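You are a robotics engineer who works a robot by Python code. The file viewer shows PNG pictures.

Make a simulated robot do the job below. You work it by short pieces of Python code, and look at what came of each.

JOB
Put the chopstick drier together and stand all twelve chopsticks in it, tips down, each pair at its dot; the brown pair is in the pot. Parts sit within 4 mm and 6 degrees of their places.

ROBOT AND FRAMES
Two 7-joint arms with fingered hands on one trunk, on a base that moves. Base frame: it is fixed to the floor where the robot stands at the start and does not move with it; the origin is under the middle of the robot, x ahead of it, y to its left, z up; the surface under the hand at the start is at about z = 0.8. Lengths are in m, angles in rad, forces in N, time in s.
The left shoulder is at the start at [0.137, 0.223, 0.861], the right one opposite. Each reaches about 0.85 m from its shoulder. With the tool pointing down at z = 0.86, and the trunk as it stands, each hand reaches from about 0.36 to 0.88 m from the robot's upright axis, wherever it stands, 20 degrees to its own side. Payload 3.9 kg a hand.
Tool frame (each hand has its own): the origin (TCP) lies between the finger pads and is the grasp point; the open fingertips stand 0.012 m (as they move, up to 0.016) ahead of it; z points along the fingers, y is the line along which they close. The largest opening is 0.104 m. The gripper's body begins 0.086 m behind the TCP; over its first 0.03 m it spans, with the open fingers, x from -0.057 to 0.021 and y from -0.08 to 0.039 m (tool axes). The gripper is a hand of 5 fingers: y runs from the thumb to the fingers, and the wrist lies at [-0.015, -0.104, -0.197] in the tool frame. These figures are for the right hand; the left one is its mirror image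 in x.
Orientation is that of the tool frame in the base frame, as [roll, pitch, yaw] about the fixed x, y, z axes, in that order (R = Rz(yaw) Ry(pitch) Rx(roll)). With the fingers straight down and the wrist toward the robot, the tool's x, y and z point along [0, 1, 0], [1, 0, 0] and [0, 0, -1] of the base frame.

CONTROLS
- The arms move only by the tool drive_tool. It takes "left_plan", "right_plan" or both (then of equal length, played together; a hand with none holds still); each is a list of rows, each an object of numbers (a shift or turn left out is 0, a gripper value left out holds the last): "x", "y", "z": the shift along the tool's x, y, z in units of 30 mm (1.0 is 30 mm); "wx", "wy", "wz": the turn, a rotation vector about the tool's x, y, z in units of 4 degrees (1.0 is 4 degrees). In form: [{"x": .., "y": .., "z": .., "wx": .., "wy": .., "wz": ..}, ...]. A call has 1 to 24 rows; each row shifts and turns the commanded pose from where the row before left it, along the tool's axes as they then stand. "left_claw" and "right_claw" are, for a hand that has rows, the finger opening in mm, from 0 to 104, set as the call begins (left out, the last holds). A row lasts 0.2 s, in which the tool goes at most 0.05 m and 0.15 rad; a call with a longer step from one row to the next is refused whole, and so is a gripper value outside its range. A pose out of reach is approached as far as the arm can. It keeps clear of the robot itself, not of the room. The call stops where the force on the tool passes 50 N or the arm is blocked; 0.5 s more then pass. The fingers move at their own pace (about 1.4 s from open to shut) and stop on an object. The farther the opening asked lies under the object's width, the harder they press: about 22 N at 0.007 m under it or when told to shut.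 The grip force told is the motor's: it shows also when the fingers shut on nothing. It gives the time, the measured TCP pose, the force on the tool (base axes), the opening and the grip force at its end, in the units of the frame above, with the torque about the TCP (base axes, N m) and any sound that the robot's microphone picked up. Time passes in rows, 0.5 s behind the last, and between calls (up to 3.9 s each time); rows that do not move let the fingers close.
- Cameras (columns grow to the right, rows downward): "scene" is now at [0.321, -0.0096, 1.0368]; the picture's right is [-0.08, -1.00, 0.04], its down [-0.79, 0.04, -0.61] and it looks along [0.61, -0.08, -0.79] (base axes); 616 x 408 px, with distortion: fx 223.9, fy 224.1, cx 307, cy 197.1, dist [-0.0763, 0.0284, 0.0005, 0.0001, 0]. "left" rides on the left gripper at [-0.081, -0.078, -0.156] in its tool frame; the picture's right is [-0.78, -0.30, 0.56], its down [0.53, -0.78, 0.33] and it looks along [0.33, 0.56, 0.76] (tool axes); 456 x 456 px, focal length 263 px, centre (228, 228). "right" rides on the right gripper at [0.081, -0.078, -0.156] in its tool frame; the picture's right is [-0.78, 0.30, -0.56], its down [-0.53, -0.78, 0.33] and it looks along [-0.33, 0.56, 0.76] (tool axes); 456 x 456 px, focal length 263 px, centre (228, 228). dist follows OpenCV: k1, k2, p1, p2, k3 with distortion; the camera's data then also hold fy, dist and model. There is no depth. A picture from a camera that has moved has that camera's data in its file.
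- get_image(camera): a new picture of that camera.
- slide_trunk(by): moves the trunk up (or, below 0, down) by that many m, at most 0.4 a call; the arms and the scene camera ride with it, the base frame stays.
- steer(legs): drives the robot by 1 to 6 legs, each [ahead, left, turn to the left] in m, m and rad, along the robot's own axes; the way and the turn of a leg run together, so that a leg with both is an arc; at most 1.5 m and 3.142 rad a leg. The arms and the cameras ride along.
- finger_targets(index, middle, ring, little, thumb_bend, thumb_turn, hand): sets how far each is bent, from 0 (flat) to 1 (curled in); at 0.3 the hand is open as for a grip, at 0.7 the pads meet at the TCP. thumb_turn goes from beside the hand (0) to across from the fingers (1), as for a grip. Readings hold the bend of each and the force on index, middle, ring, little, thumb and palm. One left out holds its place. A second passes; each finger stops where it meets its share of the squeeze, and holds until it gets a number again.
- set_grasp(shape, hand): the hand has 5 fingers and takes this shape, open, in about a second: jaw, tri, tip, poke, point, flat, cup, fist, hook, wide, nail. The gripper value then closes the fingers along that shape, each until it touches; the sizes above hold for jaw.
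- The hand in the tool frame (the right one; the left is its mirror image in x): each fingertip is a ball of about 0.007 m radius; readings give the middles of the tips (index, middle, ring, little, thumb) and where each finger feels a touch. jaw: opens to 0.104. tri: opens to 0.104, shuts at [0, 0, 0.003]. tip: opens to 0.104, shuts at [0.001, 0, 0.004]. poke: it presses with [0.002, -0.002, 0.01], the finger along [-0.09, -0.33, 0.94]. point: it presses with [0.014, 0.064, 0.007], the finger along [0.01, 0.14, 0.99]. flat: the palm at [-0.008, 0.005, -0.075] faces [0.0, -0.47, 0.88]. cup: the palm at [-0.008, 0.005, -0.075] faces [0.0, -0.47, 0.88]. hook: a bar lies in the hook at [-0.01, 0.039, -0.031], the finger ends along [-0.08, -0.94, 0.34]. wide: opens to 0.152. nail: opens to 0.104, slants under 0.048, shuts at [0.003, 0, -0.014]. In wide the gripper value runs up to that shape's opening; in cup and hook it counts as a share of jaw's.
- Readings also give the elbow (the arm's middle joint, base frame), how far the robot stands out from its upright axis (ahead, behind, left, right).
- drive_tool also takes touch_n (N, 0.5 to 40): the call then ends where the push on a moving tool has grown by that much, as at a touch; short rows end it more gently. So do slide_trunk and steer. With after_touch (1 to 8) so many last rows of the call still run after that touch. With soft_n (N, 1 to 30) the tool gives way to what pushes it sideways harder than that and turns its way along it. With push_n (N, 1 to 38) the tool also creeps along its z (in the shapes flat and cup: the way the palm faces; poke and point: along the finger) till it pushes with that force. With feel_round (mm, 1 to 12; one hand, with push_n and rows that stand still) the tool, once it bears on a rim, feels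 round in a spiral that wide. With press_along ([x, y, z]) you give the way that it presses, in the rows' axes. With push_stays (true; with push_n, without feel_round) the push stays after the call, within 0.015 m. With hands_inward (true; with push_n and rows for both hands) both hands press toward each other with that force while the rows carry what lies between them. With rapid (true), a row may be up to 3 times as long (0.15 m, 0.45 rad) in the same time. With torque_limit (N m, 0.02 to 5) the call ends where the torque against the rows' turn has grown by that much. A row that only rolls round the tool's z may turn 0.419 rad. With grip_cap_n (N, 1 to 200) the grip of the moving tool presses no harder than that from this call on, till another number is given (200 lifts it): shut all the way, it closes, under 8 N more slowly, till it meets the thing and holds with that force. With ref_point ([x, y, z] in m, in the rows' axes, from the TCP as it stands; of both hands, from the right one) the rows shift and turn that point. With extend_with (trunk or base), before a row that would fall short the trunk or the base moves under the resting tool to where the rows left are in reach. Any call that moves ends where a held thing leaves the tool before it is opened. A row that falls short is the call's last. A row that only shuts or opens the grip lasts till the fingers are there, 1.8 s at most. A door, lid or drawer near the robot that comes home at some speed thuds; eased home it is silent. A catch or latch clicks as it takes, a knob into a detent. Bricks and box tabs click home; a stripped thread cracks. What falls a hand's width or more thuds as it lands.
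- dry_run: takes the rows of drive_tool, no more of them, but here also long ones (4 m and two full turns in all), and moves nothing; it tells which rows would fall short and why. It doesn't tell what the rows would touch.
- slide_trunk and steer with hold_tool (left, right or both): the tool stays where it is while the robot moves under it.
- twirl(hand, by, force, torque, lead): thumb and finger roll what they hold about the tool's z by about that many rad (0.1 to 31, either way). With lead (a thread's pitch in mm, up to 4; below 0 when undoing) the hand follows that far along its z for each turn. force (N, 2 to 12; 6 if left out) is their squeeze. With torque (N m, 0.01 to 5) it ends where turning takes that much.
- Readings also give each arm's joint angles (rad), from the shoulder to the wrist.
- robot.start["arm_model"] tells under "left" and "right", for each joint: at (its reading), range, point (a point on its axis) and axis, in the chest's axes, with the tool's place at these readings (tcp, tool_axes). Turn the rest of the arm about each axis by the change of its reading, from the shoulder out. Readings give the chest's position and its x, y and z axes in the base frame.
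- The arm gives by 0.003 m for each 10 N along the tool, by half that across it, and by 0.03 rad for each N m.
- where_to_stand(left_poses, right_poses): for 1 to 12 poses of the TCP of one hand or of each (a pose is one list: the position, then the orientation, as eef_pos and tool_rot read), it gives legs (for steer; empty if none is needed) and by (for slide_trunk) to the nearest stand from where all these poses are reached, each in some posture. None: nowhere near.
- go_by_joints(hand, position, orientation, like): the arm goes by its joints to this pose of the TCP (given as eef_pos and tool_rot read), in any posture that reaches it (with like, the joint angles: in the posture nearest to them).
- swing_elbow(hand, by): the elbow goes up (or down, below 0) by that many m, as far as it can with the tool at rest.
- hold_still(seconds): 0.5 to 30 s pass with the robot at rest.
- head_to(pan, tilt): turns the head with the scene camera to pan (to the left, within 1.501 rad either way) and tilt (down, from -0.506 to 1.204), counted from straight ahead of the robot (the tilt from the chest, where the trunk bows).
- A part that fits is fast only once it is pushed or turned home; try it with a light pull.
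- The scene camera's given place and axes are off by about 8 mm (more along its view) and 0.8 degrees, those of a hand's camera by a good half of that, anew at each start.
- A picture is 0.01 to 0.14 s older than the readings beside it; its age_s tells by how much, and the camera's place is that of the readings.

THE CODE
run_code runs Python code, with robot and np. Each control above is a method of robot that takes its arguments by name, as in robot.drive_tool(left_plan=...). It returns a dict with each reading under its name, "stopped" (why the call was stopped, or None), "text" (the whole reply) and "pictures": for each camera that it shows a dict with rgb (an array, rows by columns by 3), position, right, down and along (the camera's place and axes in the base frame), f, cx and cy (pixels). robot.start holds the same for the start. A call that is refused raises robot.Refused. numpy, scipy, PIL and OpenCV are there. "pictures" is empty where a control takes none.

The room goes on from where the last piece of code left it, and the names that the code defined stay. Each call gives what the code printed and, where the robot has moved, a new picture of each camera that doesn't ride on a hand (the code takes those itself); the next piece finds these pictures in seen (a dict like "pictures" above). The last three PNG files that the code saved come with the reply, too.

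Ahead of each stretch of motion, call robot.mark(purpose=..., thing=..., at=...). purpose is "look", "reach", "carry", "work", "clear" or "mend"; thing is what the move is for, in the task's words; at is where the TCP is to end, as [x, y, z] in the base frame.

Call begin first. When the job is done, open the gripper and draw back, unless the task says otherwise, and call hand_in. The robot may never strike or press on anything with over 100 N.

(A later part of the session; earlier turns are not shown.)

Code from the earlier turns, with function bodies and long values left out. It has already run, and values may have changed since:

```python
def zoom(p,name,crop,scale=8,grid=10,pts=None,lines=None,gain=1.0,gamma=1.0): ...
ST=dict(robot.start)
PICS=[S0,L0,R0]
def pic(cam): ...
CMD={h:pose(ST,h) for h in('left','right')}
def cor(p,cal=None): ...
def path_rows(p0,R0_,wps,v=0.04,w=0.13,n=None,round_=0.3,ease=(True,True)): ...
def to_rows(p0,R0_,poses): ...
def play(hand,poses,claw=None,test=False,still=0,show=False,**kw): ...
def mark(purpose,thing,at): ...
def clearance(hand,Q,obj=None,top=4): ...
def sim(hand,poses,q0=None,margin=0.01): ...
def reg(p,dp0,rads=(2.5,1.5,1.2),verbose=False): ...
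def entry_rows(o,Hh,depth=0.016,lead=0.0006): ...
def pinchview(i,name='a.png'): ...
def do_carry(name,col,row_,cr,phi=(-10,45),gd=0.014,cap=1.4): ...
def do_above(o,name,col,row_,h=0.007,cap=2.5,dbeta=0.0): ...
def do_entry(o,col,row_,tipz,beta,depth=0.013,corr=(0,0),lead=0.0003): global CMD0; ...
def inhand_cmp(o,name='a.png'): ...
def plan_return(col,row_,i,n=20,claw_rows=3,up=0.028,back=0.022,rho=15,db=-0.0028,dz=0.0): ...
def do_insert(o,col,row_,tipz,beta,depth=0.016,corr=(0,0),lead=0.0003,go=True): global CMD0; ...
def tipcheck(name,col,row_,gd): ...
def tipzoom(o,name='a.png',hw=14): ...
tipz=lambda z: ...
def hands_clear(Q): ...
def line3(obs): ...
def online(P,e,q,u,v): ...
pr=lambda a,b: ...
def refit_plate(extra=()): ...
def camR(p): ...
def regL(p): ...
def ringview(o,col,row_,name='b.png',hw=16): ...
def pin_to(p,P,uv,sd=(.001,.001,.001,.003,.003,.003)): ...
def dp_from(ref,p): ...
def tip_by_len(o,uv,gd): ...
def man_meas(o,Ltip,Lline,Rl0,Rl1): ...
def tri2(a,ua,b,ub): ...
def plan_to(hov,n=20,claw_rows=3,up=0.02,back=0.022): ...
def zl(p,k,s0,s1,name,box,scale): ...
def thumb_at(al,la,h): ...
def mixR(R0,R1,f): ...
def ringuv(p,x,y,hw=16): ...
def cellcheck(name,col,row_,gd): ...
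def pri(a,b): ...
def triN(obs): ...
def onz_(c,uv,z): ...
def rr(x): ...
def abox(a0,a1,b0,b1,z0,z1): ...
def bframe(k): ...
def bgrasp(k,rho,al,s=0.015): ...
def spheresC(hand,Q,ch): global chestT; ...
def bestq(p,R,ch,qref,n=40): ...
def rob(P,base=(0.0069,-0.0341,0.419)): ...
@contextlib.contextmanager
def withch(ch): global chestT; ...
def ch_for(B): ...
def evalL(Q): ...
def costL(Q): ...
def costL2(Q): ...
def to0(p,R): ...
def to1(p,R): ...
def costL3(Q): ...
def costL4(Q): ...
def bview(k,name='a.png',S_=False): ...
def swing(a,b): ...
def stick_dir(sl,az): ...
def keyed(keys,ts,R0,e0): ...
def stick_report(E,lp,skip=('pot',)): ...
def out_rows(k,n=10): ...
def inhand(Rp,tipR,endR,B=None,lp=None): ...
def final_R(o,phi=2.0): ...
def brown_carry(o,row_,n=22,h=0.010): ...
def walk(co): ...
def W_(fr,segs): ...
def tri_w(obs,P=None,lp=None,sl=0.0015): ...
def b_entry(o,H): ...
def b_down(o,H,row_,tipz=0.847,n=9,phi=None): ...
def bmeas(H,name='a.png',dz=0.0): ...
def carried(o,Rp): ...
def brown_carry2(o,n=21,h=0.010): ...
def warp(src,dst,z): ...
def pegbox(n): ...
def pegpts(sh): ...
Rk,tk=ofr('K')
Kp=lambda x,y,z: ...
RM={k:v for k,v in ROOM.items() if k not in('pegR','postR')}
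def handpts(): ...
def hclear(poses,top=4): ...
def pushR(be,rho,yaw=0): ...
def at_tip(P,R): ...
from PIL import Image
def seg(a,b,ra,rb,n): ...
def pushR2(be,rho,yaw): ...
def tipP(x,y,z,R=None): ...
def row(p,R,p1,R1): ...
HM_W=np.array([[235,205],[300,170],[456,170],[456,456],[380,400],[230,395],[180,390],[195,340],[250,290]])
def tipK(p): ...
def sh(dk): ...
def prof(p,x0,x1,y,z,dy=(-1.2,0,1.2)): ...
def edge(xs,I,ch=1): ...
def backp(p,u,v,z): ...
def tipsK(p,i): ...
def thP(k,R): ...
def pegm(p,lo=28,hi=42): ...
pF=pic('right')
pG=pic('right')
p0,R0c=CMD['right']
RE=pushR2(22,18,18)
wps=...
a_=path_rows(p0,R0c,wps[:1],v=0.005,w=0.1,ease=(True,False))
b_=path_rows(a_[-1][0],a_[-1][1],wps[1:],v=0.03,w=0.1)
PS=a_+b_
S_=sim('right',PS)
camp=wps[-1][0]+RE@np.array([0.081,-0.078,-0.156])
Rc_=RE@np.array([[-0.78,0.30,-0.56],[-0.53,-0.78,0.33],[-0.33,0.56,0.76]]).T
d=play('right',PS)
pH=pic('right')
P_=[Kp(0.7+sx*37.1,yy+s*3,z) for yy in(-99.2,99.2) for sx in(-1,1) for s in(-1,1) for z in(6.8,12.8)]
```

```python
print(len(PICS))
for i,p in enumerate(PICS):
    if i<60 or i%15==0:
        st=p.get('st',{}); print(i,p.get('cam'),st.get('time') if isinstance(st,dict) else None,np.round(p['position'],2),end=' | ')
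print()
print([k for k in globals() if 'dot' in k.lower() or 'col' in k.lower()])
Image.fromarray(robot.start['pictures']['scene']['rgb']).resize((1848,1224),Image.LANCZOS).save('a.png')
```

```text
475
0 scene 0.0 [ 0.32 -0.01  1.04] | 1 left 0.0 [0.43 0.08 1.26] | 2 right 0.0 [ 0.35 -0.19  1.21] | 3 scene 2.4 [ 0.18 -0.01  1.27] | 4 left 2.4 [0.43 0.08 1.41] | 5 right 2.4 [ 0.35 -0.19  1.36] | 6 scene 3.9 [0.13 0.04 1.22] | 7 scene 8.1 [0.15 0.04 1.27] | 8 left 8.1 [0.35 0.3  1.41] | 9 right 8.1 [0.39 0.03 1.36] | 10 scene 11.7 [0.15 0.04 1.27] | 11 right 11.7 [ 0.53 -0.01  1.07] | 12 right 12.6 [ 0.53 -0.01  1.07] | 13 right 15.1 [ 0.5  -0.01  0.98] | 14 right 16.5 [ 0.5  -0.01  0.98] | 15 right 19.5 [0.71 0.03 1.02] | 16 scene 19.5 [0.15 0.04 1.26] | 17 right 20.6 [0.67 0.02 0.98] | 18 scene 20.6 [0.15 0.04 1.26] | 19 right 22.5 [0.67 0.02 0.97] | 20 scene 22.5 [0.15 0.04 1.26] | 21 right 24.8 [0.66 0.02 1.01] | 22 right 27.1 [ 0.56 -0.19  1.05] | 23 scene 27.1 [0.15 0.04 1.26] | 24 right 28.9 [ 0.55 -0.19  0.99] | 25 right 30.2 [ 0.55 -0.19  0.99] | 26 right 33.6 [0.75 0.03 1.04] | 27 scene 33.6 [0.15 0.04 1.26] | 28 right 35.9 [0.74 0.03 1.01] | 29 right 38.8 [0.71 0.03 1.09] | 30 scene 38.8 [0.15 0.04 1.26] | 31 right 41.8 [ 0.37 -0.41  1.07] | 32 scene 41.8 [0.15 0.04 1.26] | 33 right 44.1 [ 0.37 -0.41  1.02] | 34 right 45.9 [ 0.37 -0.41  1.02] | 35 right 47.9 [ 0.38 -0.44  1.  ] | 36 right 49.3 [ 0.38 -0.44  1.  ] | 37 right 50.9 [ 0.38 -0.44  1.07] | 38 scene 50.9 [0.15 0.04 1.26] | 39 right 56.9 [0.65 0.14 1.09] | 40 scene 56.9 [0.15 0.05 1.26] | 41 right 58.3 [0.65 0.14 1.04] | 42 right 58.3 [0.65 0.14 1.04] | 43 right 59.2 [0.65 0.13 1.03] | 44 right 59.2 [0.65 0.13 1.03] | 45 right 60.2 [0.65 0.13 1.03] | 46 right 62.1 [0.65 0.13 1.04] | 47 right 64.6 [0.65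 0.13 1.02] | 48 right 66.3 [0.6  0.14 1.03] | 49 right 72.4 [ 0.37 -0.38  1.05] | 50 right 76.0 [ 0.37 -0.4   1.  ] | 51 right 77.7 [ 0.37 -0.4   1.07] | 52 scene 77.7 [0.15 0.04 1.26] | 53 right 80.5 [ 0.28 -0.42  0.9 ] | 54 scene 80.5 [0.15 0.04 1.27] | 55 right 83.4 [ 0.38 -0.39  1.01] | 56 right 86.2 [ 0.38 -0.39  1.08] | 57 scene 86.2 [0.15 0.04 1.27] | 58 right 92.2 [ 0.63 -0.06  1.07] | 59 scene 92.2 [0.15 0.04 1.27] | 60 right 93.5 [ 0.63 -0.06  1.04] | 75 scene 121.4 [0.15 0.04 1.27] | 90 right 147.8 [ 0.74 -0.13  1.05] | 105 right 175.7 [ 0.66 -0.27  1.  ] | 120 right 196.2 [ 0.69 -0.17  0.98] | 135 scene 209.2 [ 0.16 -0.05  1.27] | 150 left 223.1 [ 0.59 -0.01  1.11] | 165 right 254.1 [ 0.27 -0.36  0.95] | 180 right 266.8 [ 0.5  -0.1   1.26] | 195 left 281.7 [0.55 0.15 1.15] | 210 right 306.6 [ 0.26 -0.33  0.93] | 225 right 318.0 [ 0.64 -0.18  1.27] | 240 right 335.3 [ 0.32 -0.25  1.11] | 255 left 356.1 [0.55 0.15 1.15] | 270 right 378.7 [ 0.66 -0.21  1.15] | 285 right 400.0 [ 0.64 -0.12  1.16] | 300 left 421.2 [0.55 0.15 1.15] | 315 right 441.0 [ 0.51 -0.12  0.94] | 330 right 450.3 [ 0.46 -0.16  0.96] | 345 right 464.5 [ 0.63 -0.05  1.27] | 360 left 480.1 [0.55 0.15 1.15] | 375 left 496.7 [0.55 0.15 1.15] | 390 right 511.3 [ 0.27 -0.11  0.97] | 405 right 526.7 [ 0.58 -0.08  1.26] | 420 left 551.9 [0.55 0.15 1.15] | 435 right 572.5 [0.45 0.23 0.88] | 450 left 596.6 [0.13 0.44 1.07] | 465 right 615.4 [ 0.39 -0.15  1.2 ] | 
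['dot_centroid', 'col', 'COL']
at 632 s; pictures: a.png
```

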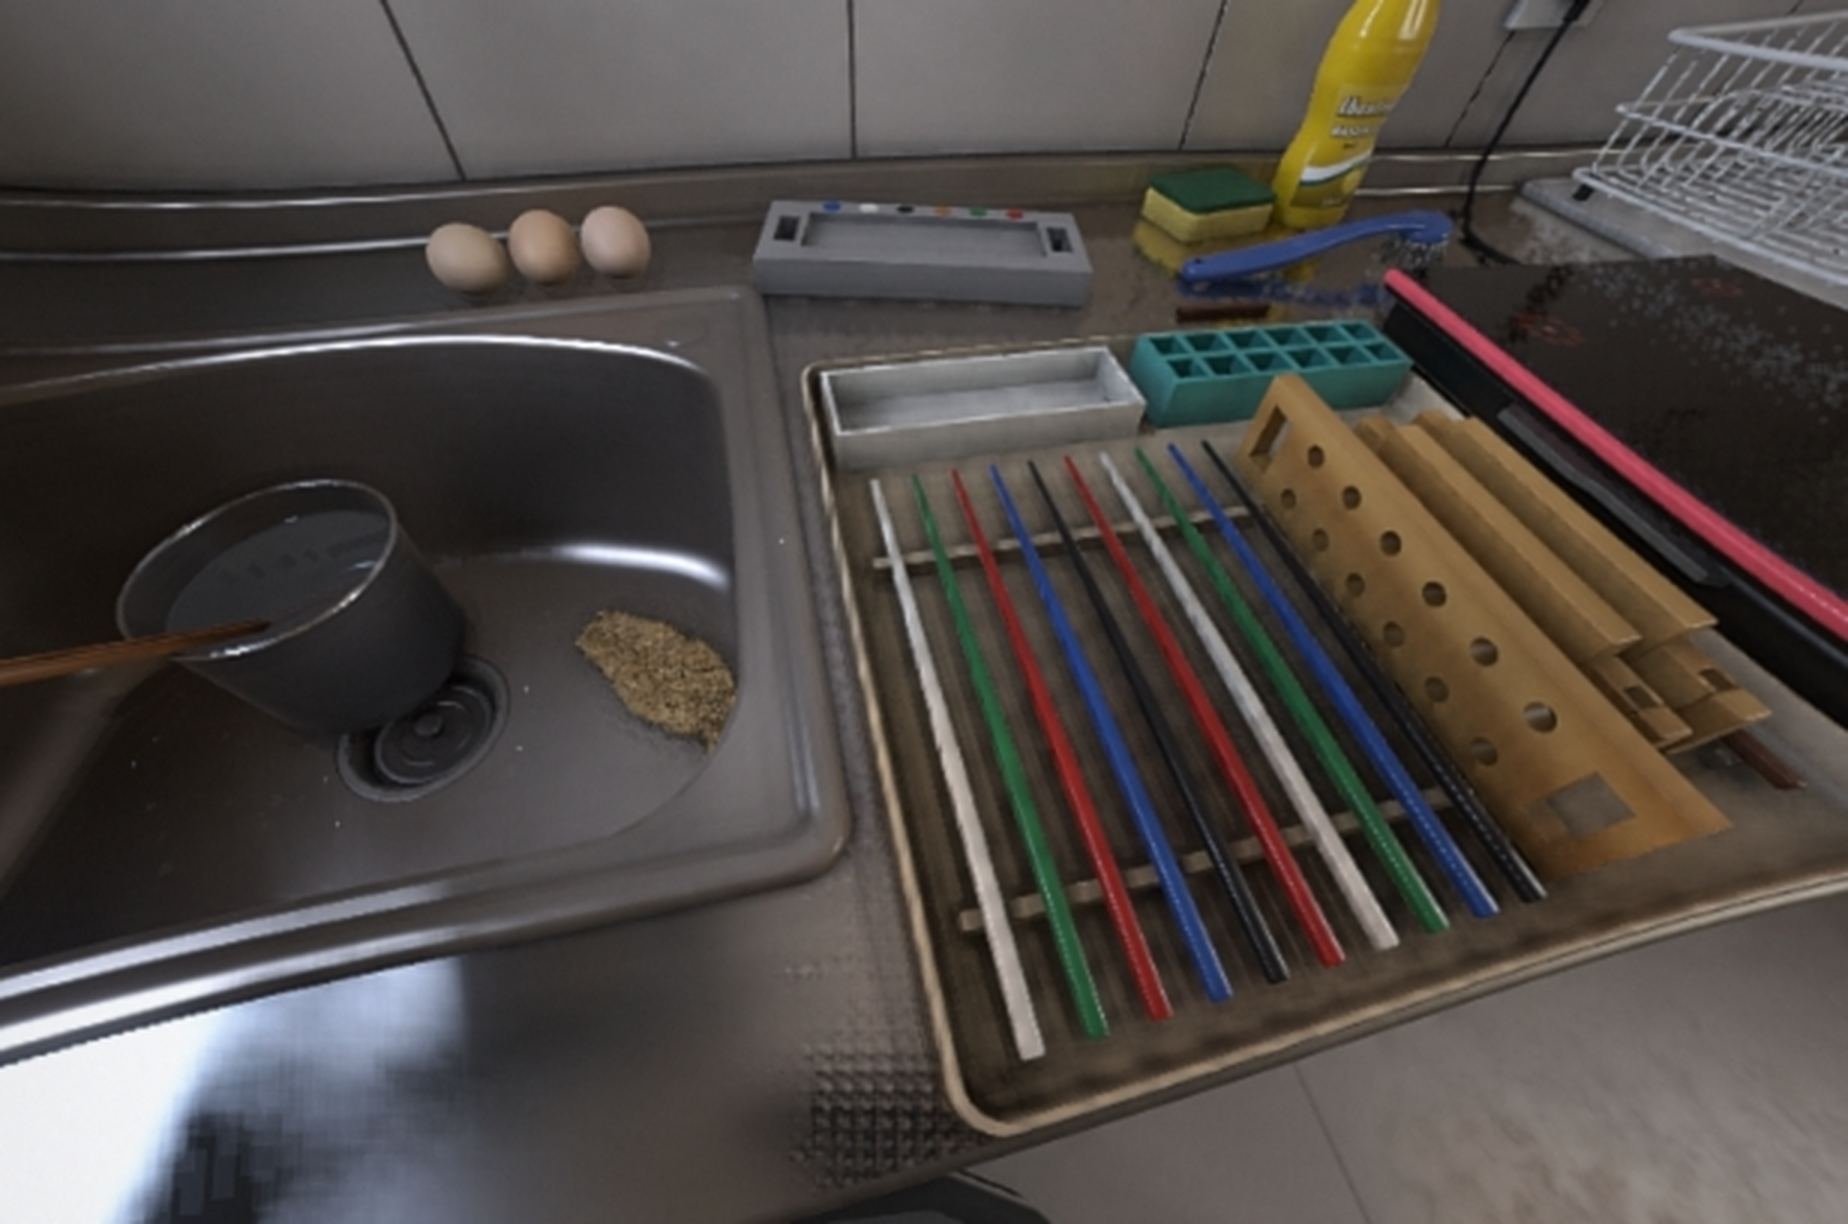

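Request:
hand_in()

```text
Handed in.
```

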